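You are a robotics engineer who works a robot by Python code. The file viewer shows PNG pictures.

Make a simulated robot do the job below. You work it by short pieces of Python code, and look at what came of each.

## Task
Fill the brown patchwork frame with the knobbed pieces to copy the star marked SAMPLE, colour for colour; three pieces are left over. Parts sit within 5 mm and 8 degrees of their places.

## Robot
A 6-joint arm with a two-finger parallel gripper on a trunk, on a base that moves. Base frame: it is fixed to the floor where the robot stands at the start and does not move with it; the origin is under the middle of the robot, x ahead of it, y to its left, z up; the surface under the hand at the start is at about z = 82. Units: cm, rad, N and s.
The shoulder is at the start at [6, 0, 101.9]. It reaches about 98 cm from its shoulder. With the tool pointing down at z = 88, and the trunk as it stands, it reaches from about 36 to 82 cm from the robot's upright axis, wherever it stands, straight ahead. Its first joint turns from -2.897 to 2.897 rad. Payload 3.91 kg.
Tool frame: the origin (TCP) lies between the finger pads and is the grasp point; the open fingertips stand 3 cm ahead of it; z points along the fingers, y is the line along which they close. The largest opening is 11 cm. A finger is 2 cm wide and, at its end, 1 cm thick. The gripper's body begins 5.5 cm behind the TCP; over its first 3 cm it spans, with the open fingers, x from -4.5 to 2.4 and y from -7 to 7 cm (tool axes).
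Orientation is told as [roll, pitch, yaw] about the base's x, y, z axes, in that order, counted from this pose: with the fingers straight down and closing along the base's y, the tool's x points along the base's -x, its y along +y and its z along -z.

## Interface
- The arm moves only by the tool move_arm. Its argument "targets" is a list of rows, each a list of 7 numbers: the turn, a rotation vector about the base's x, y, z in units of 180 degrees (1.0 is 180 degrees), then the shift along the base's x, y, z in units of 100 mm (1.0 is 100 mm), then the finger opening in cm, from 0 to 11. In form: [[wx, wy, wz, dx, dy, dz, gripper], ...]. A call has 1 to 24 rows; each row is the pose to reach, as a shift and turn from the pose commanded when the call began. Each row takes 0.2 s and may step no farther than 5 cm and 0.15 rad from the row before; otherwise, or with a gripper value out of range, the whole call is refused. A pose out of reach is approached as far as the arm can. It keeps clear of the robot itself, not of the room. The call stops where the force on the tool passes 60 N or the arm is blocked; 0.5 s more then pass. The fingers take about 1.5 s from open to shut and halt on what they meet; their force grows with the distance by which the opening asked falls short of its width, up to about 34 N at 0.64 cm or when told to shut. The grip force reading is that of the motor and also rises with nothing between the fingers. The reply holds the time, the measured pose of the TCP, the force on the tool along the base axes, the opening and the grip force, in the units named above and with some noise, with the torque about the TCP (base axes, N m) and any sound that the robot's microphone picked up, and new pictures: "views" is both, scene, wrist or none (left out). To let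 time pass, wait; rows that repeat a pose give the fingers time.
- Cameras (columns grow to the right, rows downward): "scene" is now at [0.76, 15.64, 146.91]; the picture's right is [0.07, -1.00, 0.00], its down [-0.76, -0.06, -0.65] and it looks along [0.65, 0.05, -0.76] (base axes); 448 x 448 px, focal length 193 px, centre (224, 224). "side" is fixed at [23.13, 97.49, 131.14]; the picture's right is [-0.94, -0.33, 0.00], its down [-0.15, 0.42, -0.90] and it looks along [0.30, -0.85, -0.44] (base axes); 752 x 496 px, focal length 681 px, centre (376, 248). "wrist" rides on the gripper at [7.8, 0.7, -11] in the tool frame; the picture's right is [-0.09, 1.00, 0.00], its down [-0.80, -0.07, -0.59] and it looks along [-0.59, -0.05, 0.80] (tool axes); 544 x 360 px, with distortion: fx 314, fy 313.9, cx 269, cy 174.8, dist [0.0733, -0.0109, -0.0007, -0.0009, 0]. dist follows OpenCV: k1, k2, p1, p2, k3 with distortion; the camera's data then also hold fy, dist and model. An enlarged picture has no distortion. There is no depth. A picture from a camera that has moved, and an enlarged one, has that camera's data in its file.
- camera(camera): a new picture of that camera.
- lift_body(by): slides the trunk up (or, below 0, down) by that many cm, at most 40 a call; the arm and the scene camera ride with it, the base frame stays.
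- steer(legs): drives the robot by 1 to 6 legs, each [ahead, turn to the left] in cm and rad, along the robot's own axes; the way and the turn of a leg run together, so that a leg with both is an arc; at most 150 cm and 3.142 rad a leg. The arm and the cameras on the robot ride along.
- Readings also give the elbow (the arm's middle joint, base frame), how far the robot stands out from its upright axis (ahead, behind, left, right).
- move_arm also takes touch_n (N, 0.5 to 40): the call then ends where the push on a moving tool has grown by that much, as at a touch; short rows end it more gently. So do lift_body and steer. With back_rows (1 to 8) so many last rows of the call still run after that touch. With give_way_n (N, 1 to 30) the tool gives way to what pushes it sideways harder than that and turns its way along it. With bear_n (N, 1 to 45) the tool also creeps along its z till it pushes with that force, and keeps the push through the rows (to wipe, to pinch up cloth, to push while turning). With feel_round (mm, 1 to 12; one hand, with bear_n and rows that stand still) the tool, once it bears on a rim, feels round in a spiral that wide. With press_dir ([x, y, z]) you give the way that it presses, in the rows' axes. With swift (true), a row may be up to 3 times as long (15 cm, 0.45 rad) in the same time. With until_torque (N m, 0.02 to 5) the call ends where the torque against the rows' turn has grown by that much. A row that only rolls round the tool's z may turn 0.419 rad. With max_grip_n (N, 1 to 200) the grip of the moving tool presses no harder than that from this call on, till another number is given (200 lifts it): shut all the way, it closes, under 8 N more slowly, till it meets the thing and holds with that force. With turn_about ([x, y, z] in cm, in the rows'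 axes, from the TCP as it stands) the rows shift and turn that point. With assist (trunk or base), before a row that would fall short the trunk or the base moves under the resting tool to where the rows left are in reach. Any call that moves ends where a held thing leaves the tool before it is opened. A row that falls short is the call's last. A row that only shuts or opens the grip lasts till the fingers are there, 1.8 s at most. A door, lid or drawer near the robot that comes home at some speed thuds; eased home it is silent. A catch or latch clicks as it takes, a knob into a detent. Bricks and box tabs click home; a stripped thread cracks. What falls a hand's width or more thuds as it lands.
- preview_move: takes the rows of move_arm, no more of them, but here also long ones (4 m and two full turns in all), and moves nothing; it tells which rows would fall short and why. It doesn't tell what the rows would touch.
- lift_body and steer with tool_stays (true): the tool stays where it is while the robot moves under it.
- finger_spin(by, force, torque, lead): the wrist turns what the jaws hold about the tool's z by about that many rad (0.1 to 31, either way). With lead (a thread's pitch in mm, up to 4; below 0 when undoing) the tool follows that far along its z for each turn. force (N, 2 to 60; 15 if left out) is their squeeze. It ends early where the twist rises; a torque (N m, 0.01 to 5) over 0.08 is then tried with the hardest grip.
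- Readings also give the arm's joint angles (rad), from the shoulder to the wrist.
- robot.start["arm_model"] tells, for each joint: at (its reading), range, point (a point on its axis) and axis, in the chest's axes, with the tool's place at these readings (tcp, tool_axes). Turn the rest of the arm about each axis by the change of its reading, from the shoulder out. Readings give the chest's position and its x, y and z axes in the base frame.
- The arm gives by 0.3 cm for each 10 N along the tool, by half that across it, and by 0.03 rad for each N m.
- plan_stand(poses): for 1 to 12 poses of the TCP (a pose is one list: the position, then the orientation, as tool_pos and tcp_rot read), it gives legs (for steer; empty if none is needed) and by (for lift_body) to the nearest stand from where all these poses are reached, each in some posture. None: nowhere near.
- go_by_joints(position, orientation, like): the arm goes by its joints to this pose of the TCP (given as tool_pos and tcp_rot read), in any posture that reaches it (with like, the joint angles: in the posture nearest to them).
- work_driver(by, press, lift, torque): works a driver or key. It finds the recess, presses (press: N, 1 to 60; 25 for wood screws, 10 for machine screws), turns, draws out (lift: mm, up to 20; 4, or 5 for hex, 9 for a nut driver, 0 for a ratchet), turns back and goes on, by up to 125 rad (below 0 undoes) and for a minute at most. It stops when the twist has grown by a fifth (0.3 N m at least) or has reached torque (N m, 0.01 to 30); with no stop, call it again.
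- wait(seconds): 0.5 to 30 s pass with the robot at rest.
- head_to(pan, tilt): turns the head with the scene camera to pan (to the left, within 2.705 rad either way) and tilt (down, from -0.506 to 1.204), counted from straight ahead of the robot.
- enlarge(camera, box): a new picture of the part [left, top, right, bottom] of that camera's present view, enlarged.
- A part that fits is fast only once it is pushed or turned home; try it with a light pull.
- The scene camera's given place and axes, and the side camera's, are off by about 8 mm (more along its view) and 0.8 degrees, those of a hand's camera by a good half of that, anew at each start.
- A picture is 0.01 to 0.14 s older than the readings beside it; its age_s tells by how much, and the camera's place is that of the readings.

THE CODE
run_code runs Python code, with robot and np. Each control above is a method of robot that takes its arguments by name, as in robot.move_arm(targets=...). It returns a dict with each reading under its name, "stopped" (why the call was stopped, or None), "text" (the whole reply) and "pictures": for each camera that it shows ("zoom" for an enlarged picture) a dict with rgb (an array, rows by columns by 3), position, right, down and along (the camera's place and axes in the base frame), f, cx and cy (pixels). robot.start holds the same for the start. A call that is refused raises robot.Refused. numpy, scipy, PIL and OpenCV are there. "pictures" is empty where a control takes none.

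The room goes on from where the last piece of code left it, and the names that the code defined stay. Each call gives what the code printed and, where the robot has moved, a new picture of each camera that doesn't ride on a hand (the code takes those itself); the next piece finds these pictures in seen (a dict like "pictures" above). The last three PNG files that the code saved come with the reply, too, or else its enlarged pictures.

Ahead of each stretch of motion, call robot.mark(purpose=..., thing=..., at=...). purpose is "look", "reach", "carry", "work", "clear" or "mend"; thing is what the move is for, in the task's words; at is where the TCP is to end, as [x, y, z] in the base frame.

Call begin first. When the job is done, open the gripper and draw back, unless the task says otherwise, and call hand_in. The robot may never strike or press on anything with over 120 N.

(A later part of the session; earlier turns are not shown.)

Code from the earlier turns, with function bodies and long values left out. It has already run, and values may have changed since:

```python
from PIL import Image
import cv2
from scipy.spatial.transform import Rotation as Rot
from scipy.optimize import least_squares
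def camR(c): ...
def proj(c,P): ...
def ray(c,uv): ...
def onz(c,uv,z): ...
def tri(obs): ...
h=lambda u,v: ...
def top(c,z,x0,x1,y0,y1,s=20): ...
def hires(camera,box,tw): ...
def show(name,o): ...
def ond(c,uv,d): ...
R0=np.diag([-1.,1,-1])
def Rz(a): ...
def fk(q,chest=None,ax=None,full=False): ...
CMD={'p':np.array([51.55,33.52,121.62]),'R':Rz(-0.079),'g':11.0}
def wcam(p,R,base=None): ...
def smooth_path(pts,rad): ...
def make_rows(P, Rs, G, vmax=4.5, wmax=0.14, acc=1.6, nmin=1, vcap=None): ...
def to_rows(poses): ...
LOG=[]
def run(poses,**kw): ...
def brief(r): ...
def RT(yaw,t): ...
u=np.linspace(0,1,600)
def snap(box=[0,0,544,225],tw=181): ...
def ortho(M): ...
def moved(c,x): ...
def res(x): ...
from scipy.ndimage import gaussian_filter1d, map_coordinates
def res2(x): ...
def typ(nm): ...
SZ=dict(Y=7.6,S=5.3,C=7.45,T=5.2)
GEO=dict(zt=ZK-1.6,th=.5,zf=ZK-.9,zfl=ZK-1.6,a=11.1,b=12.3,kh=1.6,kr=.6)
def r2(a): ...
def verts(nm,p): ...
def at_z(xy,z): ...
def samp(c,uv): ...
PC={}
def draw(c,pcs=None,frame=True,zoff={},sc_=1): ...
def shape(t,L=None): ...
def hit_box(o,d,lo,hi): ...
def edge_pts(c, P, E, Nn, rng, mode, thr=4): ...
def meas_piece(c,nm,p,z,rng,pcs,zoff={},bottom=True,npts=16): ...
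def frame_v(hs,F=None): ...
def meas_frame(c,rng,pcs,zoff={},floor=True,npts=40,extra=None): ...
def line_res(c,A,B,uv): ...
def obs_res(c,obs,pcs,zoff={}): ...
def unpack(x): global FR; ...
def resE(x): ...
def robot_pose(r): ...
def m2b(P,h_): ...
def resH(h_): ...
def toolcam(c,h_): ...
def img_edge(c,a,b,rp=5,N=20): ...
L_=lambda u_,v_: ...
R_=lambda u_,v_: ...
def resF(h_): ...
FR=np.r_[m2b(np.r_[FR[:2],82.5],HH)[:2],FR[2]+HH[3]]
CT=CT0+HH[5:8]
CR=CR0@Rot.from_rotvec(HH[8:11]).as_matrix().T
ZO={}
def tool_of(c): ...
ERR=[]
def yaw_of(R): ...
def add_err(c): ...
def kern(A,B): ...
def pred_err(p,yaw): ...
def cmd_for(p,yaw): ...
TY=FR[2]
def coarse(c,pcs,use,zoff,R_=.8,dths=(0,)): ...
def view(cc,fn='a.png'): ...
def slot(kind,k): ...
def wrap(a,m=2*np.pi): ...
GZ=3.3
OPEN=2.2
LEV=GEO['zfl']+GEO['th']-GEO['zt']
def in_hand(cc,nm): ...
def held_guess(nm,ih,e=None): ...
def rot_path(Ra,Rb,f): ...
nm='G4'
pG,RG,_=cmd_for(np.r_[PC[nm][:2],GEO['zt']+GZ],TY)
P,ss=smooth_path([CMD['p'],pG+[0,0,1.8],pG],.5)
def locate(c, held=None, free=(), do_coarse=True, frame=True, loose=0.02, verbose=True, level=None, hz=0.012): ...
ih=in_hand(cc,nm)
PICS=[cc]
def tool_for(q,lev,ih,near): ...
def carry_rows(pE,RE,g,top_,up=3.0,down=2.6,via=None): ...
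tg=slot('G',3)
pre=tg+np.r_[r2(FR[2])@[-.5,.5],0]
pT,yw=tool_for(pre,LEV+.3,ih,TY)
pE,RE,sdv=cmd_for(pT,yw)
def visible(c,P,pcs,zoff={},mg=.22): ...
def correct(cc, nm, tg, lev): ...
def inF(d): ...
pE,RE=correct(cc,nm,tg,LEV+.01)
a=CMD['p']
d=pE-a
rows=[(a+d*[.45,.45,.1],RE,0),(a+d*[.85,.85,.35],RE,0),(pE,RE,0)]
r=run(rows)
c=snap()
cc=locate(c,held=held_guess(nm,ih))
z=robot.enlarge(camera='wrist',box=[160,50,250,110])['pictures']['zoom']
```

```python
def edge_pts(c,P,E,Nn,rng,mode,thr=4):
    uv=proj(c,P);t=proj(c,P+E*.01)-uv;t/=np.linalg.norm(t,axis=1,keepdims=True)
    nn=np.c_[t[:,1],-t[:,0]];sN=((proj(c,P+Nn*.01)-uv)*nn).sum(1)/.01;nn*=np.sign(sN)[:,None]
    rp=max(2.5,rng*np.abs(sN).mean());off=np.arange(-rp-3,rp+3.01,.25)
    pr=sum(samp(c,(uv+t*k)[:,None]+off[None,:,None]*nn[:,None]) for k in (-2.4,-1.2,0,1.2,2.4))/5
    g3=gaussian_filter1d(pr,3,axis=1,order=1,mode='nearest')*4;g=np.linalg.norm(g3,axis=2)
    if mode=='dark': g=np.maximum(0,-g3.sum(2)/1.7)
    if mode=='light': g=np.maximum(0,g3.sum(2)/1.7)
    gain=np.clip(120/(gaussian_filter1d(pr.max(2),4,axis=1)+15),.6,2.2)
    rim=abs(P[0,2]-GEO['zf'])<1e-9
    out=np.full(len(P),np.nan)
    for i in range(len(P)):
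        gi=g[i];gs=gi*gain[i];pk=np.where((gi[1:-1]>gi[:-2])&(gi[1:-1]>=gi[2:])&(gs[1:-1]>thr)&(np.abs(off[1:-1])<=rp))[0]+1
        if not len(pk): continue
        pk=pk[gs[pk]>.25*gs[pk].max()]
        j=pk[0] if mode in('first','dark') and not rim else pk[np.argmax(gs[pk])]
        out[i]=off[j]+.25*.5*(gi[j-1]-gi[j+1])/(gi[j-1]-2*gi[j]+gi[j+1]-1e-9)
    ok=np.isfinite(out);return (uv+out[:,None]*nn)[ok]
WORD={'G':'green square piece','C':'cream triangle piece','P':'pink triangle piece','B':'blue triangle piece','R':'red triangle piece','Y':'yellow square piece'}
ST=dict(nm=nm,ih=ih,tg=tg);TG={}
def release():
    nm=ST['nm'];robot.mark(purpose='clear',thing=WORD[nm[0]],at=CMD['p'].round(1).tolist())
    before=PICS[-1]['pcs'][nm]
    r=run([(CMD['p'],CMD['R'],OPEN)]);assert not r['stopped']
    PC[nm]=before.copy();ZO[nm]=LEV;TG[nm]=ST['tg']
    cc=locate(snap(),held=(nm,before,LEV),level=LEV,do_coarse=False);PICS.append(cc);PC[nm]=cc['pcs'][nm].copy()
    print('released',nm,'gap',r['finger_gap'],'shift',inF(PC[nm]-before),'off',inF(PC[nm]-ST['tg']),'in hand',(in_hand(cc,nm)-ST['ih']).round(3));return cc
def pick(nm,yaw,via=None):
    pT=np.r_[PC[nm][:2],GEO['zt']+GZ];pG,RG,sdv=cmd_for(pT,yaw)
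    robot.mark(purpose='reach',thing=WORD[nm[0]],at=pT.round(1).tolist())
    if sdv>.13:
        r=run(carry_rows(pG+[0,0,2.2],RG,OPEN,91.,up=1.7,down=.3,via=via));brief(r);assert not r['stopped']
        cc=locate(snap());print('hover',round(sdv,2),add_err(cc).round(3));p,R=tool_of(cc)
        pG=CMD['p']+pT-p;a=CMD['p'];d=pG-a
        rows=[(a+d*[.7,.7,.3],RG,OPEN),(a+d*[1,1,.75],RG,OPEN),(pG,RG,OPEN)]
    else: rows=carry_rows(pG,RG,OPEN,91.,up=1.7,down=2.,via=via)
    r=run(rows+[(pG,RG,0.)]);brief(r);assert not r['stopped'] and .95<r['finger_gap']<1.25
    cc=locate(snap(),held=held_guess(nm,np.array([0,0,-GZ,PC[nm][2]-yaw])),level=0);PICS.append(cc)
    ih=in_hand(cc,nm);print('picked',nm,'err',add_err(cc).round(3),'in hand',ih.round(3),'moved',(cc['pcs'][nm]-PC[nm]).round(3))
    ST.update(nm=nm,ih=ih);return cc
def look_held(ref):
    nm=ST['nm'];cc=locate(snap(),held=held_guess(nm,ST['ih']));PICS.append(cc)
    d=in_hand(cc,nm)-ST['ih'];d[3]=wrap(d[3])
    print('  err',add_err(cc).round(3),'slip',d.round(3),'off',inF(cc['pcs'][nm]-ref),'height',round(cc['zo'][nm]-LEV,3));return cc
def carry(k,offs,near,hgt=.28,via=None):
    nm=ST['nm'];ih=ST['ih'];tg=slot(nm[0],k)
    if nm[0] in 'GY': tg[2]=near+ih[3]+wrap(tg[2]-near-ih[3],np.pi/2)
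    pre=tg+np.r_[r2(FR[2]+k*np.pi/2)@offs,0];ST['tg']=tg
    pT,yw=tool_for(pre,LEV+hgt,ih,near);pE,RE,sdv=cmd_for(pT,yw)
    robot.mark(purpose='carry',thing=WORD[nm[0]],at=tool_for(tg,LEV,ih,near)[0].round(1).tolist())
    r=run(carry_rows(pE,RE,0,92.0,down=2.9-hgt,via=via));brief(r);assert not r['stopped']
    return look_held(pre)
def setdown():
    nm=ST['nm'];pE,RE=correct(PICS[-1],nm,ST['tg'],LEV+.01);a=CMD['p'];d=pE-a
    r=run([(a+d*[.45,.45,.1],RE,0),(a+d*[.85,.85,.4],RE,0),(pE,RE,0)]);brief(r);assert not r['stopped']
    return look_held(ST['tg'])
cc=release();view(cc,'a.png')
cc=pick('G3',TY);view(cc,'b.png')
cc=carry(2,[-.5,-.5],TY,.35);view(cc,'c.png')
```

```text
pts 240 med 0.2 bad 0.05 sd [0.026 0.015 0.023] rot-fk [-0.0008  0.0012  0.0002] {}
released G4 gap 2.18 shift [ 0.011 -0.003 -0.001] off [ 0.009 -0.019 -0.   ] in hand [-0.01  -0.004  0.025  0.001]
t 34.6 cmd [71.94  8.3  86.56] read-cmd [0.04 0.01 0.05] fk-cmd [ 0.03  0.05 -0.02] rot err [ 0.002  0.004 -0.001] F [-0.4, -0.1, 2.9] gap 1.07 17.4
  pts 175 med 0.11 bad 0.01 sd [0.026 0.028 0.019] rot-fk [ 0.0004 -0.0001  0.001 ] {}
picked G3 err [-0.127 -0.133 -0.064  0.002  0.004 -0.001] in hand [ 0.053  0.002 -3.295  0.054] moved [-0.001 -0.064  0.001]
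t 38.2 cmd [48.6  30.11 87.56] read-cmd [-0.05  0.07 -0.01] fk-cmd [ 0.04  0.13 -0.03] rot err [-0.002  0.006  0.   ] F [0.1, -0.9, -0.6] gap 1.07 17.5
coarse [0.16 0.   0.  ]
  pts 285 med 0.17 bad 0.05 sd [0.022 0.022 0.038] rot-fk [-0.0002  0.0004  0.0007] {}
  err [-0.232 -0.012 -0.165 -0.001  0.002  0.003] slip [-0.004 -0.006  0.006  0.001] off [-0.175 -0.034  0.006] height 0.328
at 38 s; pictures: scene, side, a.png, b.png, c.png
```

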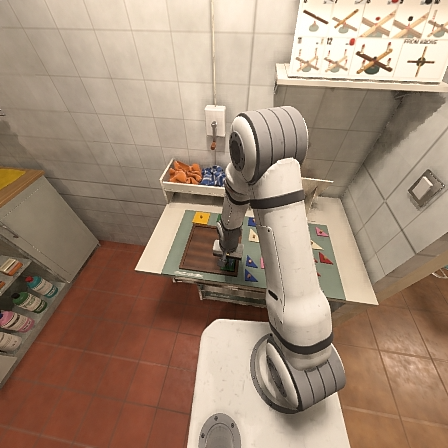

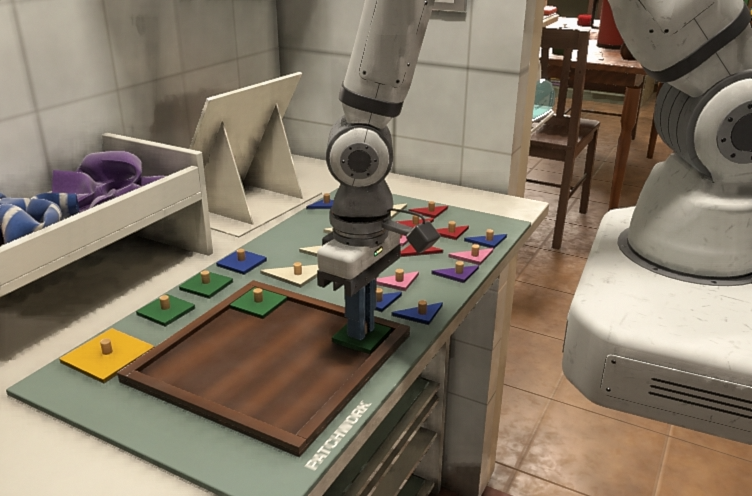

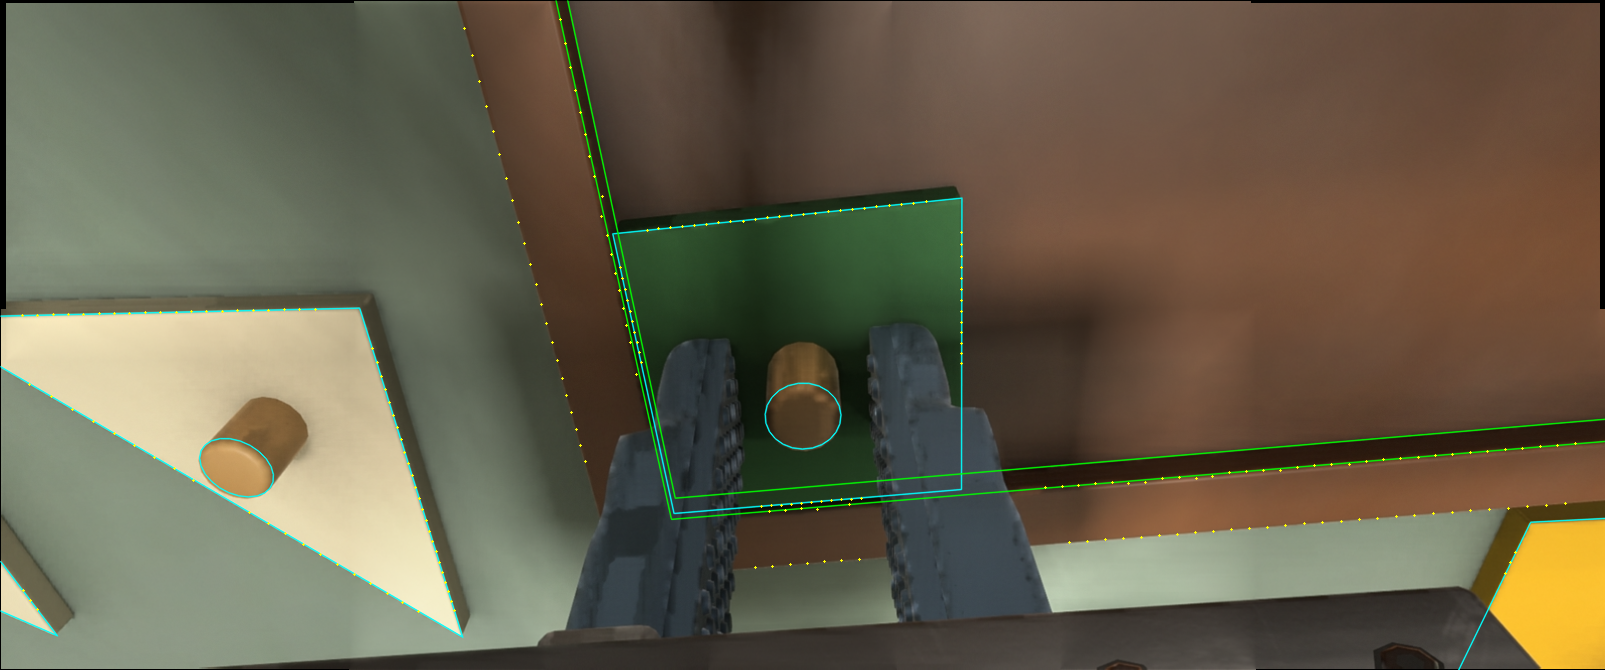

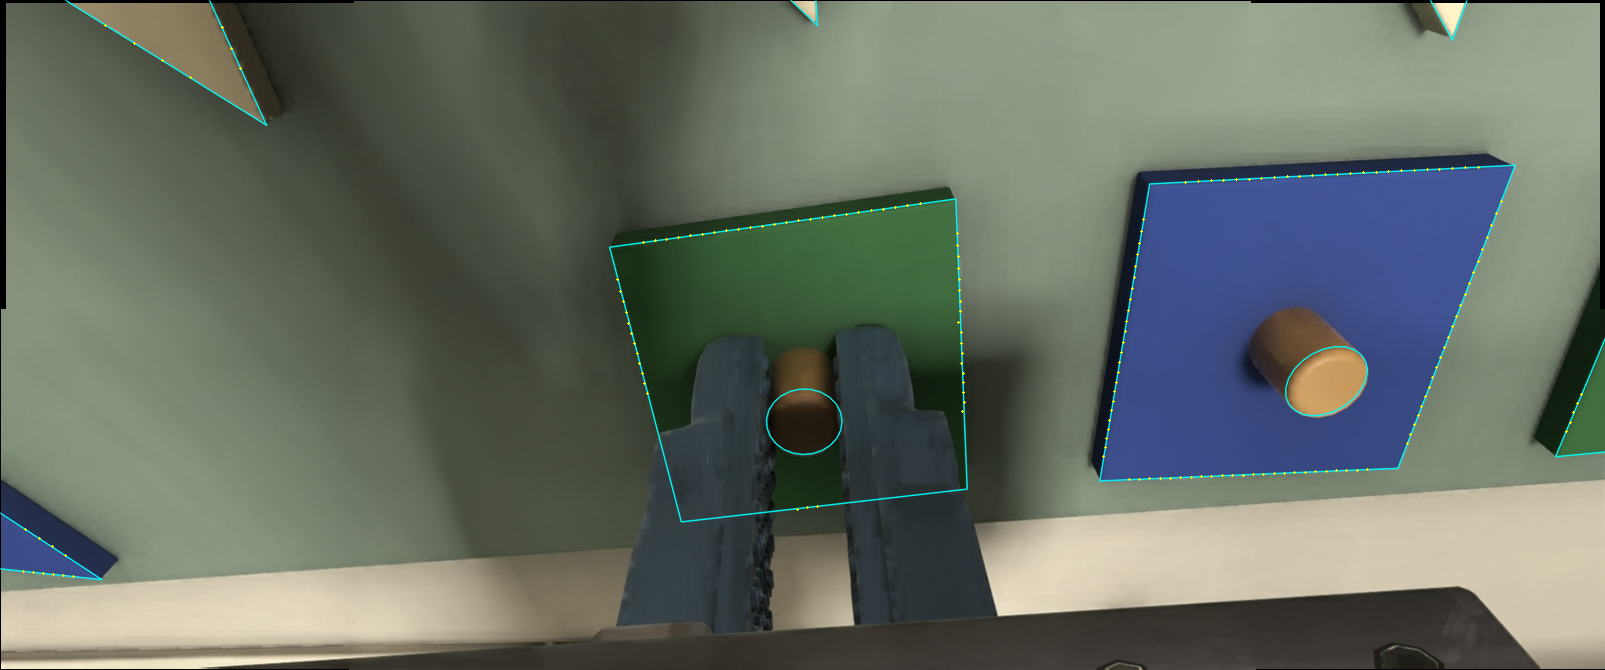

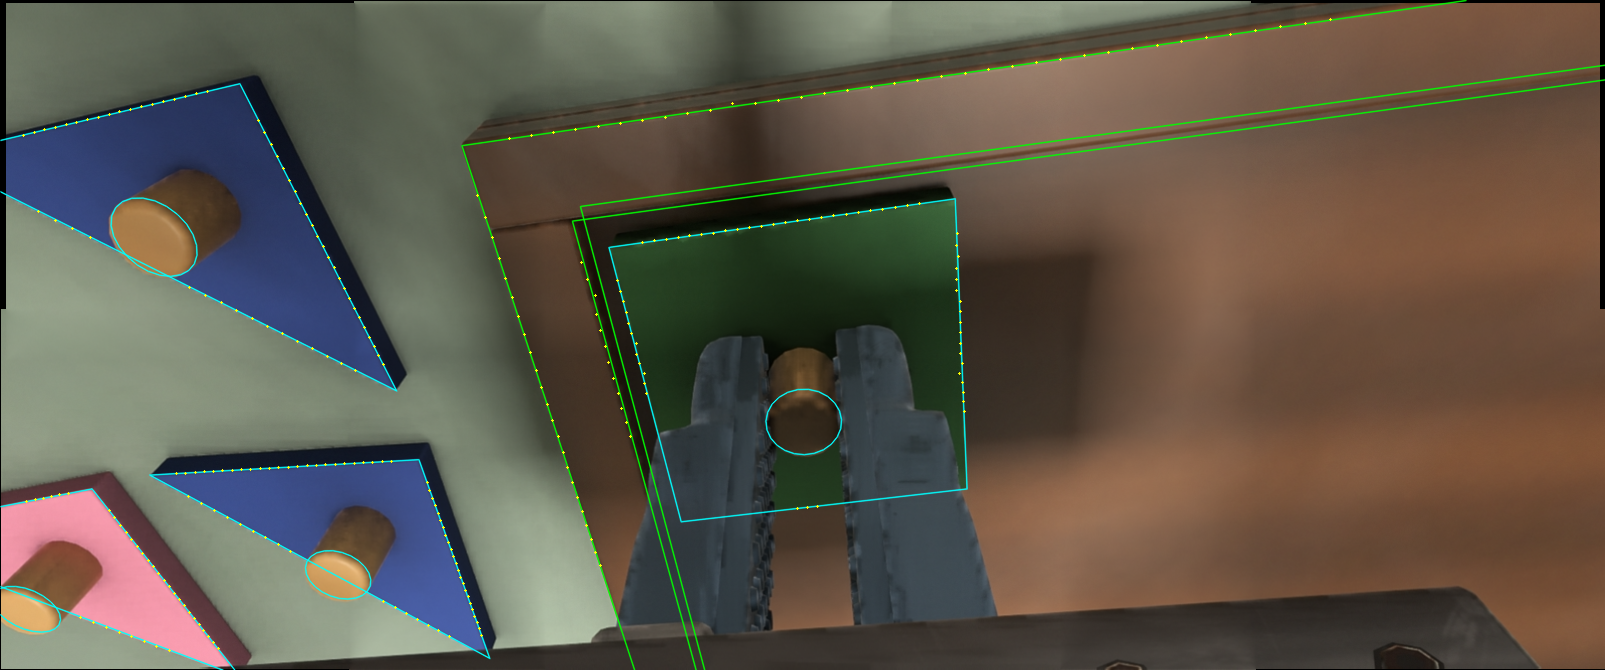

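```python
def good(cc,tol=.055,ta=.012):
    d=inF(cc['pcs'][ST['nm']]-ST['tg']);F=LOG[-1][1]['force']
    return np.abs(d[:2]).max()<tol and abs(d[2])<ta and abs(cc['zo'][ST['nm']]-LEV)<.12 and abs(F[2])<6 and abs((in_hand(cc,ST['nm'])-ST['ih'])[2])<.1
cc=setdown();view(cc,'a.png');assert good(cc)
cc=release();view(cc,'a.png')
cc=pick('G2',TY);view(cc,'b.png')
cc=carry(1,[-.5,-.5],TY,.3);view(cc,'c.png')
```

```text
t 39.1 cmd [48.2  29.7  87.24] read-cmd [ 0.01  0.08 -0.08] fk-cmd [ 0.09  0.13 -0.06] rot err [-0.001  0.004 -0.002] F [0.7, -0.5, -0.3] gap 1.07 18.2
  pts 272 med 0.15 bad 0.04 sd [0.023 0.022 0.037] rot-fk [-0.0001 -0.0008 -0.0007] {}
  err [-0.181 -0.039 -0.153 -0.001  0.002 -0.001] slip [ 0.002  0.001 -0.006  0.002] off [ 0.062 -0.012 -0.003] height 0.01
Traceback (most recent call last):
  File "code27", line 5, in <module>
    cc=setdown();view(cc,'a.png');assert good(cc)
                                         ~~~~^^^^
AssertionError
at 39 s; pictures: scene, side, a.png
```

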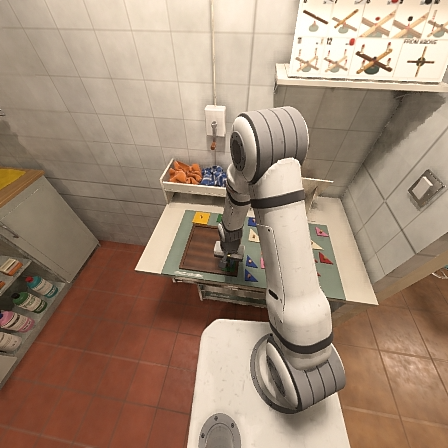

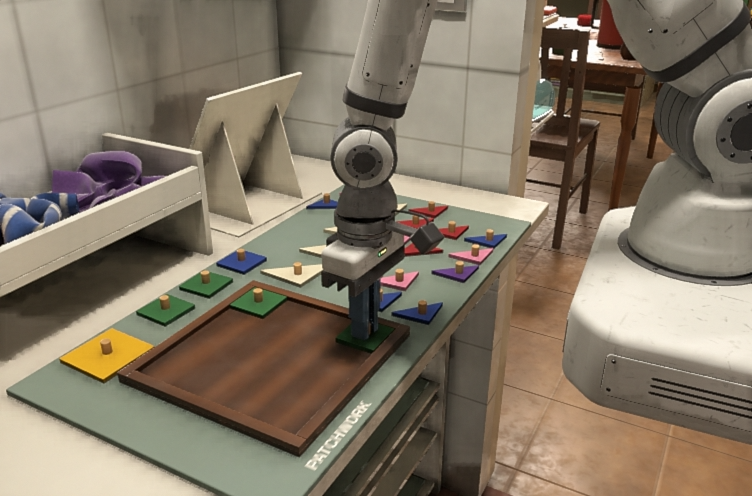

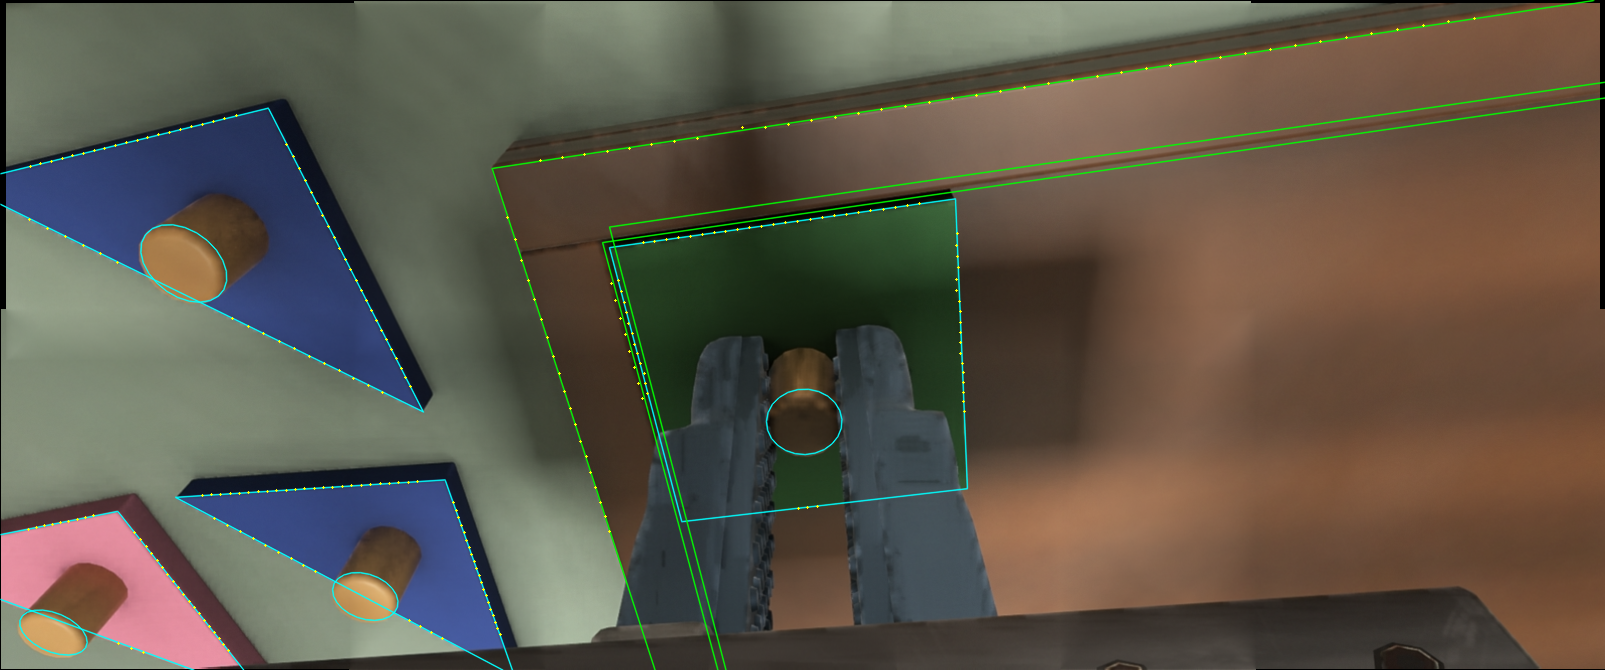

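```python
cc=release();view(cc,'a.png')
cc=pick('G2',TY);view(cc,'b.png')
cc=carry(1,[-.5,-.5],TY,.3);view(cc,'c.png')
```

```text
pts 268 med 0.15 bad 0.03 sd [0.021 0.02  0.025] rot-fk [-0.0007 -0.0012 -0.0004] {}
released G3 gap 2.15 shift [0.019 0.029 0.   ] off [ 0.08   0.017 -0.002] in hand [-0.016  0.003  0.012  0.002]
t 44.0 cmd [74.48 24.15 86.62] read-cmd [0.19 0.12 0.04] fk-cmd [0.06 0.07 0.09] rot err [-0.001  0.001 -0.001] F [0.2, -0.4, -0.1] gap 1.06 17.1
  pts 258 med 0.08 bad 0.03 sd [0.023 0.02  0.016] rot-fk [0.0014 0.0006 0.    ] {}
picked G2 err [-0.119 -0.049 -0.08   0.001  0.003 -0.002] in hand [ 0.11  -0.013 -3.347  0.033] moved [0.069 0.018 0.   ]
t 47.7 cmd [51.13 45.48 87.58] read-cmd [0.1  0.12 0.02] fk-cmd [ 0.06  0.01 -0.1 ] rot err [-0.001  0.002 -0.005] F [-0.5, 0.1, 0.3] gap 1.06 17.4
  pts 172 med 0.17 bad 0.12 sd [0.025 0.037 0.029] rot-fk [ 0.0007  0.0013 -0.0011] {}
  err [ 0.065 -0.082 -0.16  -0.     0.003 -0.004] slip [-0.004  0.018  0.019 -0.002] off [ 0.228 -0.039 -0.006] height 0.312
at 48 s; pictures: scene, side, a.png, b.png, c.png
```

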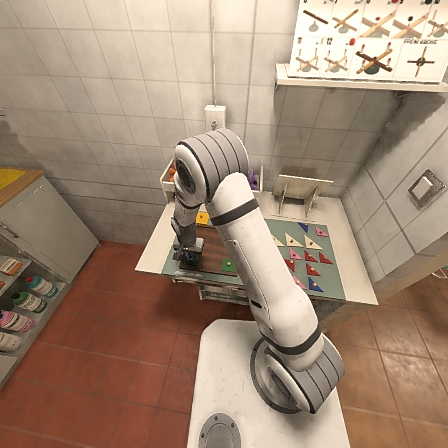

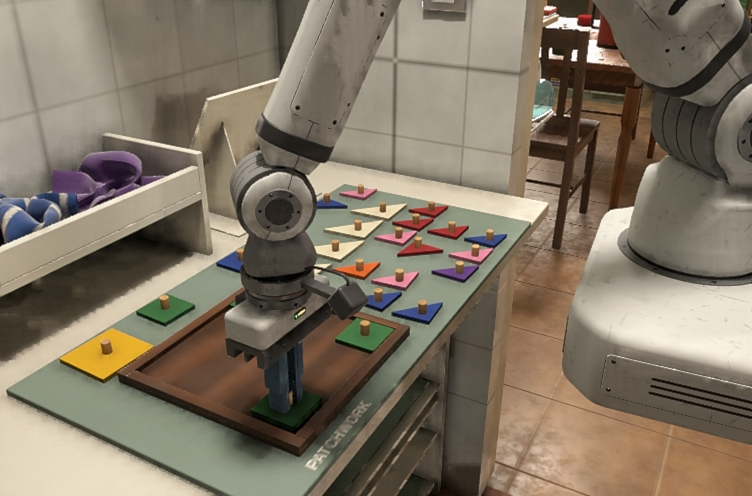

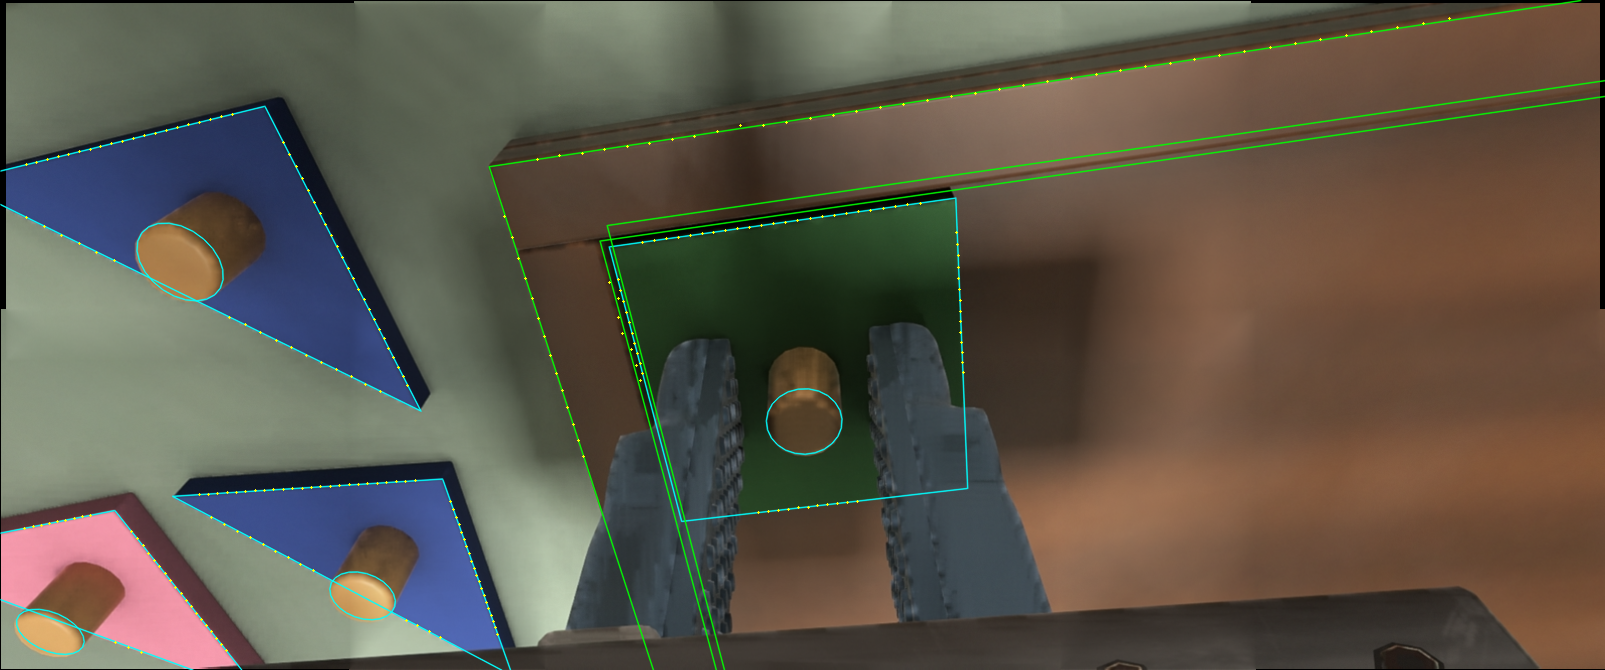

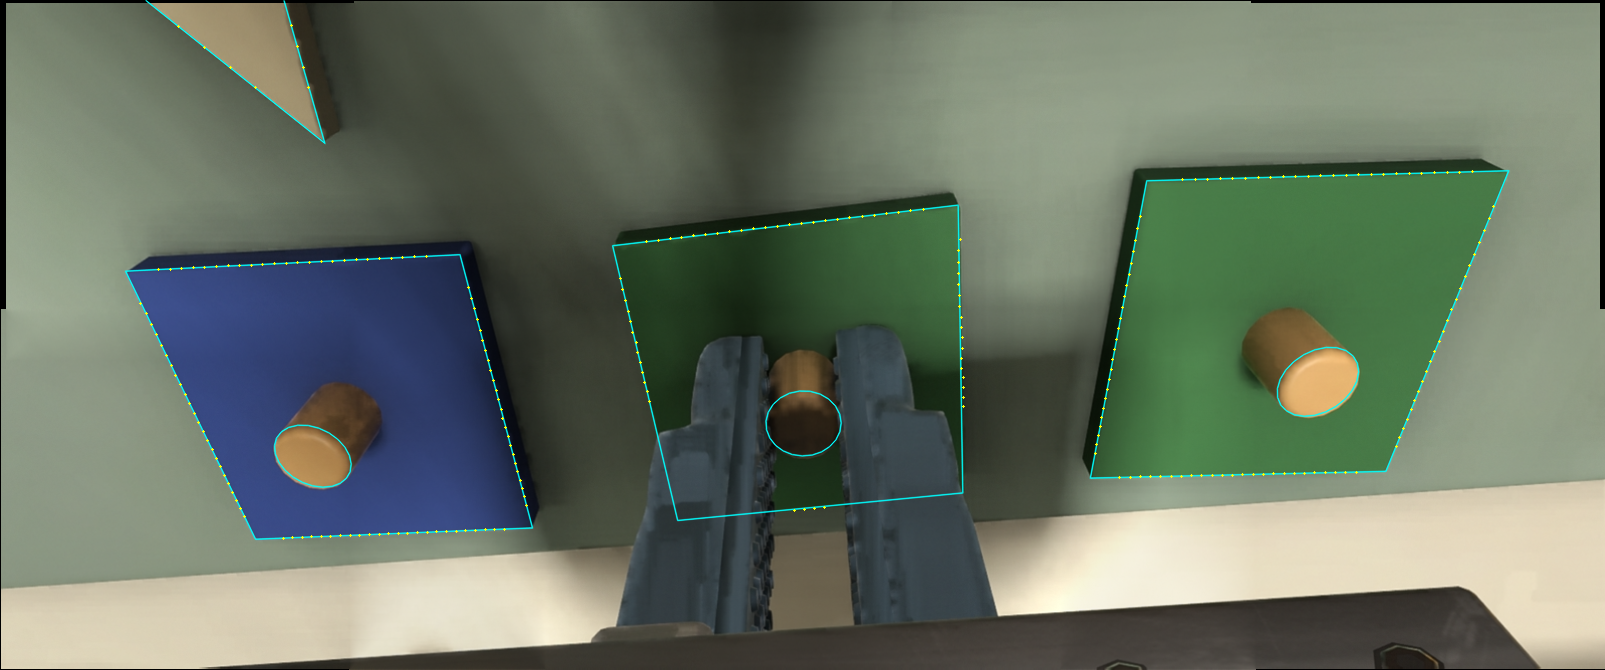

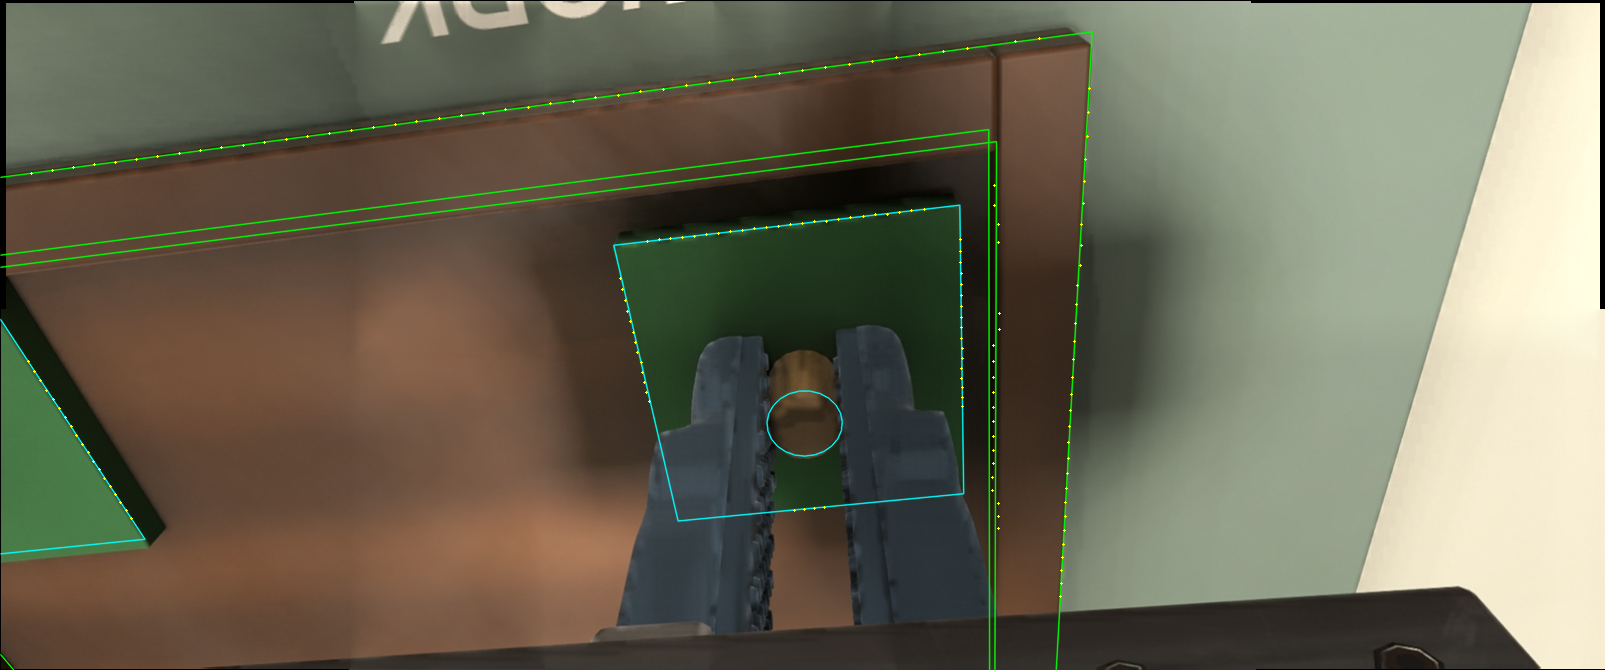

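```python
def edge_pts(c,P,E,Nn,rng,mode,thr=4):
    uv=proj(c,P);t=proj(c,P+E*.01)-uv;t/=np.linalg.norm(t,axis=1,keepdims=True)
    nn=np.c_[t[:,1],-t[:,0]];sN=((proj(c,P+Nn*.01)-uv)*nn).sum(1)/.01;nn*=np.sign(sN)[:,None]
    rp=max(2.5,rng*np.abs(sN).mean());off=np.arange(-rp-7,rp+7.01,.25)
    pr=sum(samp(c,(uv+t*k)[:,None]+off[None,:,None]*nn[:,None]) for k in (-3,-1.5,0,1.5,3))/5
    rim=abs(P[0,2]-GEO['zf'])<1e-9
    wide=rim and mode=='dark'
    sg=(10 if rng>.1 else 5) if wide else 3
    g3=gaussian_filter1d(pr,sg,axis=1,order=1,mode='nearest')*4*sg/3;g=np.linalg.norm(g3,axis=2)
    if mode=='dark': g=np.maximum(0,-g3[...,0]*1.5 if rim else -g3.sum(2)/1.7)
    if mode=='light': g=np.maximum(0,g3.sum(2)/1.7)
    gain=np.clip(120/(gaussian_filter1d(pr.max(2),4,axis=1)+15),.6,2.2)
    if rim: gain[:]=1
    out=np.full(len(P),np.nan)
    for i in range(len(P)):
        gi=g[i];gs=gi*gain[i];pk=np.where((gi[1:-1]>gi[:-2])&(gi[1:-1]>=gi[2:])&(gs[1:-1]>thr)&(np.abs(off[1:-1])<=rp))[0]+1
        if not len(pk): continue
        pk=pk[gs[pk]>.25*gs[pk].max()]
        j=pk[0] if mode in('first','dark') and not rim else pk[np.argmax(gs[pk])]
        out[i]=off[j]+.25*.5*(gi[j-1]-gi[j+1])/(gi[j-1]-2*gi[j]+gi[j+1]-1e-9)
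    ok=np.isfinite(out);return (uv+out[:,None]*nn)[ok]
def redo(ref,**kw):
    ERR.pop();c=PICS.pop();nm=ST['nm'];cc=locate(c,held=held_guess(nm,ST['ih']),**kw);PICS.append(cc)
    d=in_hand(cc,nm)-ST['ih'];d[3]=wrap(d[3])
    print('  err',add_err(cc).round(3),'slip',d.round(3),'off',inF(cc['pcs'][nm]-ref),'height',round(cc['zo'][nm]-LEV,3));return cc
cc=redo(ST['tg']);view(cc,'a.png')
# signed residuals per kind of edge in the close pictures, in cm outward
def bias(pics):
    B={}
    for c in pics:
        for nm,i,low,uv in c['obs']:
            if nm[0]=='F': V=frame_v(GEO['b' if nm=='Fo' else 'a']);z=GEO['zf'];key=nm+str(i)
            else: V=verts(nm,c['pcs'][nm]);z=GEO['zt']+c['zo'].get(nm,0);key=typ(nm)
            a,b=V[i],V[(i+1)%len(V)];e=(b-a)/np.linalg.norm(b-a);nn=np.array([e[1],-e[0]])
            B.setdefault((key,bool((c['position'][:2]-a)@nn>0)),[]).extend((onz(c,uv,z)[:,:2]-a)@nn)
    print({k:(round(float(np.median(v)),3),len(v)) for k,v in sorted(B.items())})
bias(PICS)
```

```text
pts 182 med 0.35 bad 0.14 sd [0.024 0.037 0.028] rot-fk [ 0.0021  0.0017 -0.0019] {'G3': [0.028, 0.006, -0.002]}
  err [-0.09  -0.063 -0.156  0.001  0.003 -0.005] slip [-0.006  0.016  0.026 -0.002] off [ 0.569 -0.543 -0.007] height 0.324
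{('C', False): (0.006, 68), ('C', True): (0.002, 143), ('Fi0', False): (0.024, 83), ('Fi1', False): (0.002, 106), ('Fi2', False): (0.049, 18), ('Fo0', False): (-0.001, 130), ('Fo1', False): (0.001, 70), ('Fo2', False): (-0.002, 29), ('Fo3', True): (-0.001, 159), ('S', False): (0.001, 527), ('S', True): (0.0, 462), ('T', False): (0.005, 151), ('T', True): (0.003, 377), ('Y', True): (0.003, 6)}
at 48 s; pictures: a.png
```

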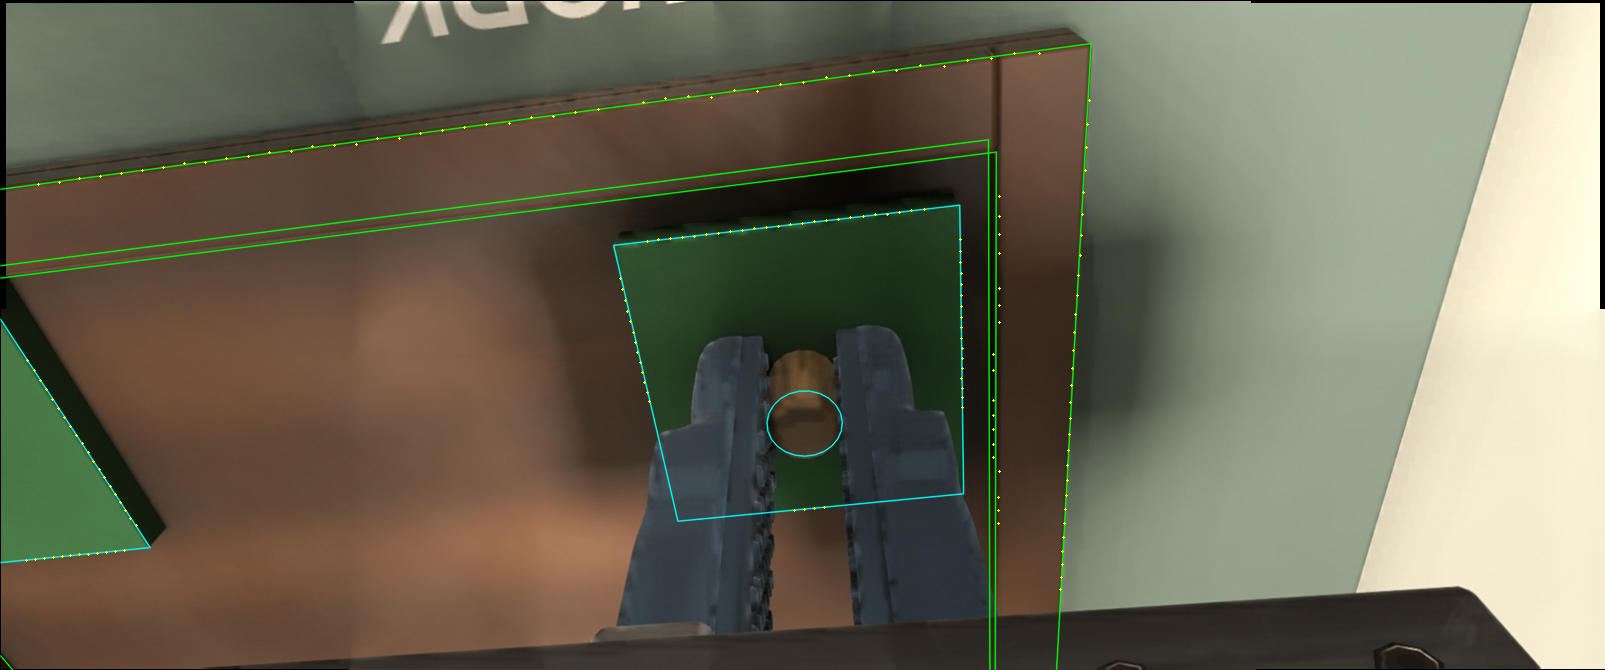

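```python
_mf=meas_frame
def meas_frame(c,rng,pcs,zoff={},floor=True,npts=40,extra=None):
    out=[]
    for o in _mf(c,rng,pcs,zoff,floor,npts,extra):
        if o[0]=='Fi':
            V=frame_v(GEO['a']);a,b=V[o[1]],V[(o[1]+1)%4];e=(b-a)/np.linalg.norm(b-a)
            if abs((c['position'][:2]-a)@[e[1],-e[0]])<.5*(c['position'][2]-GEO['zf']): continue
        out.append(o)
    return out
cc=setdown();view(cc,'a.png');assert good(cc,.08)
cc=release();view(cc,'a.png')
cc=pick('G1',TY);view(cc,'b.png')
cc=carry(0,[-.45,-.45],TY,.25);view(cc,'c.png')
```

```text
t 48.5 cmd [50.66 46.1  87.27] read-cmd [-0.02 -0.09  0.03] fk-cmd [ 0.08  0.01 -0.03] rot err [-0.002  0.002  0.   ] F [0.1, -0.6, 0.5] gap 1.06 17.8
  pts 157 med 0.23 bad 0.03 sd [0.024 0.036 0.03 ] rot-fk [ 0.0018  0.0014 -0.002 ] {'G3': [0.03, 0.006, -0.002]}
  err [-0.104 -0.099 -0.118  0.002  0.002 -0.003] slip [ 0.001  0.021  0.018 -0.002] off [ 0.002 -0.031  0.002] height 0.04
  pts 148 med 0.26 bad 0.07 sd [0.024 0.03  0.025] rot-fk [ 0.0011 -0.0004 -0.0026] {'G3': [0.03, 0.009, -0.003]}
released G2 gap 2.16 shift [ 0.002 -0.001 -0.001] off [ 0.005 -0.032  0.002] in hand [-0.017  0.002  0.025 -0.002]
t 53.4 cmd [75.75 32.03 86.59] read-cmd [0.13 0.08 0.04] fk-cmd [0.18 0.02 0.05] rot err [-0.001  0.    -0.003] F [0.0, 0.6, 0.5] gap 1.08 17.5
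  pts 136 med 0.07 bad 0.01 sd [0.028 0.039 0.022] rot-fk [-0.0007  0.0001  0.0004] {}
picked G1 err [-0.025 -0.098 -0.107 -0.001  0.001 -0.004] in hand [-0.015 -0.    -3.291 -0.058] moved [ 0.048 -0.051 -0.001]
t 56.4 cmd [66.54 43.1  87.46] read-cmd [0.08 0.03 0.03] fk-cmd [0.02 0.08 0.03] rot err [-0.001  0.001 -0.002] F [0.0, 0.1, -0.9] gap 1.08 17.7
  pts 195 med 0.15 bad 0.02 sd [0.031 0.031 0.027] rot-fk [ 0.0009 -0.0002 -0.0002] {}
  err [-0.145 -0.088 -0.079 -0.     0.    -0.001] slip [ 0.001 -0.001  0.001  0.001] off [-0.119 -0.022  0.005] height 0.309
at 56 s; pictures: scene, side, a.png, b.png, c.png
```

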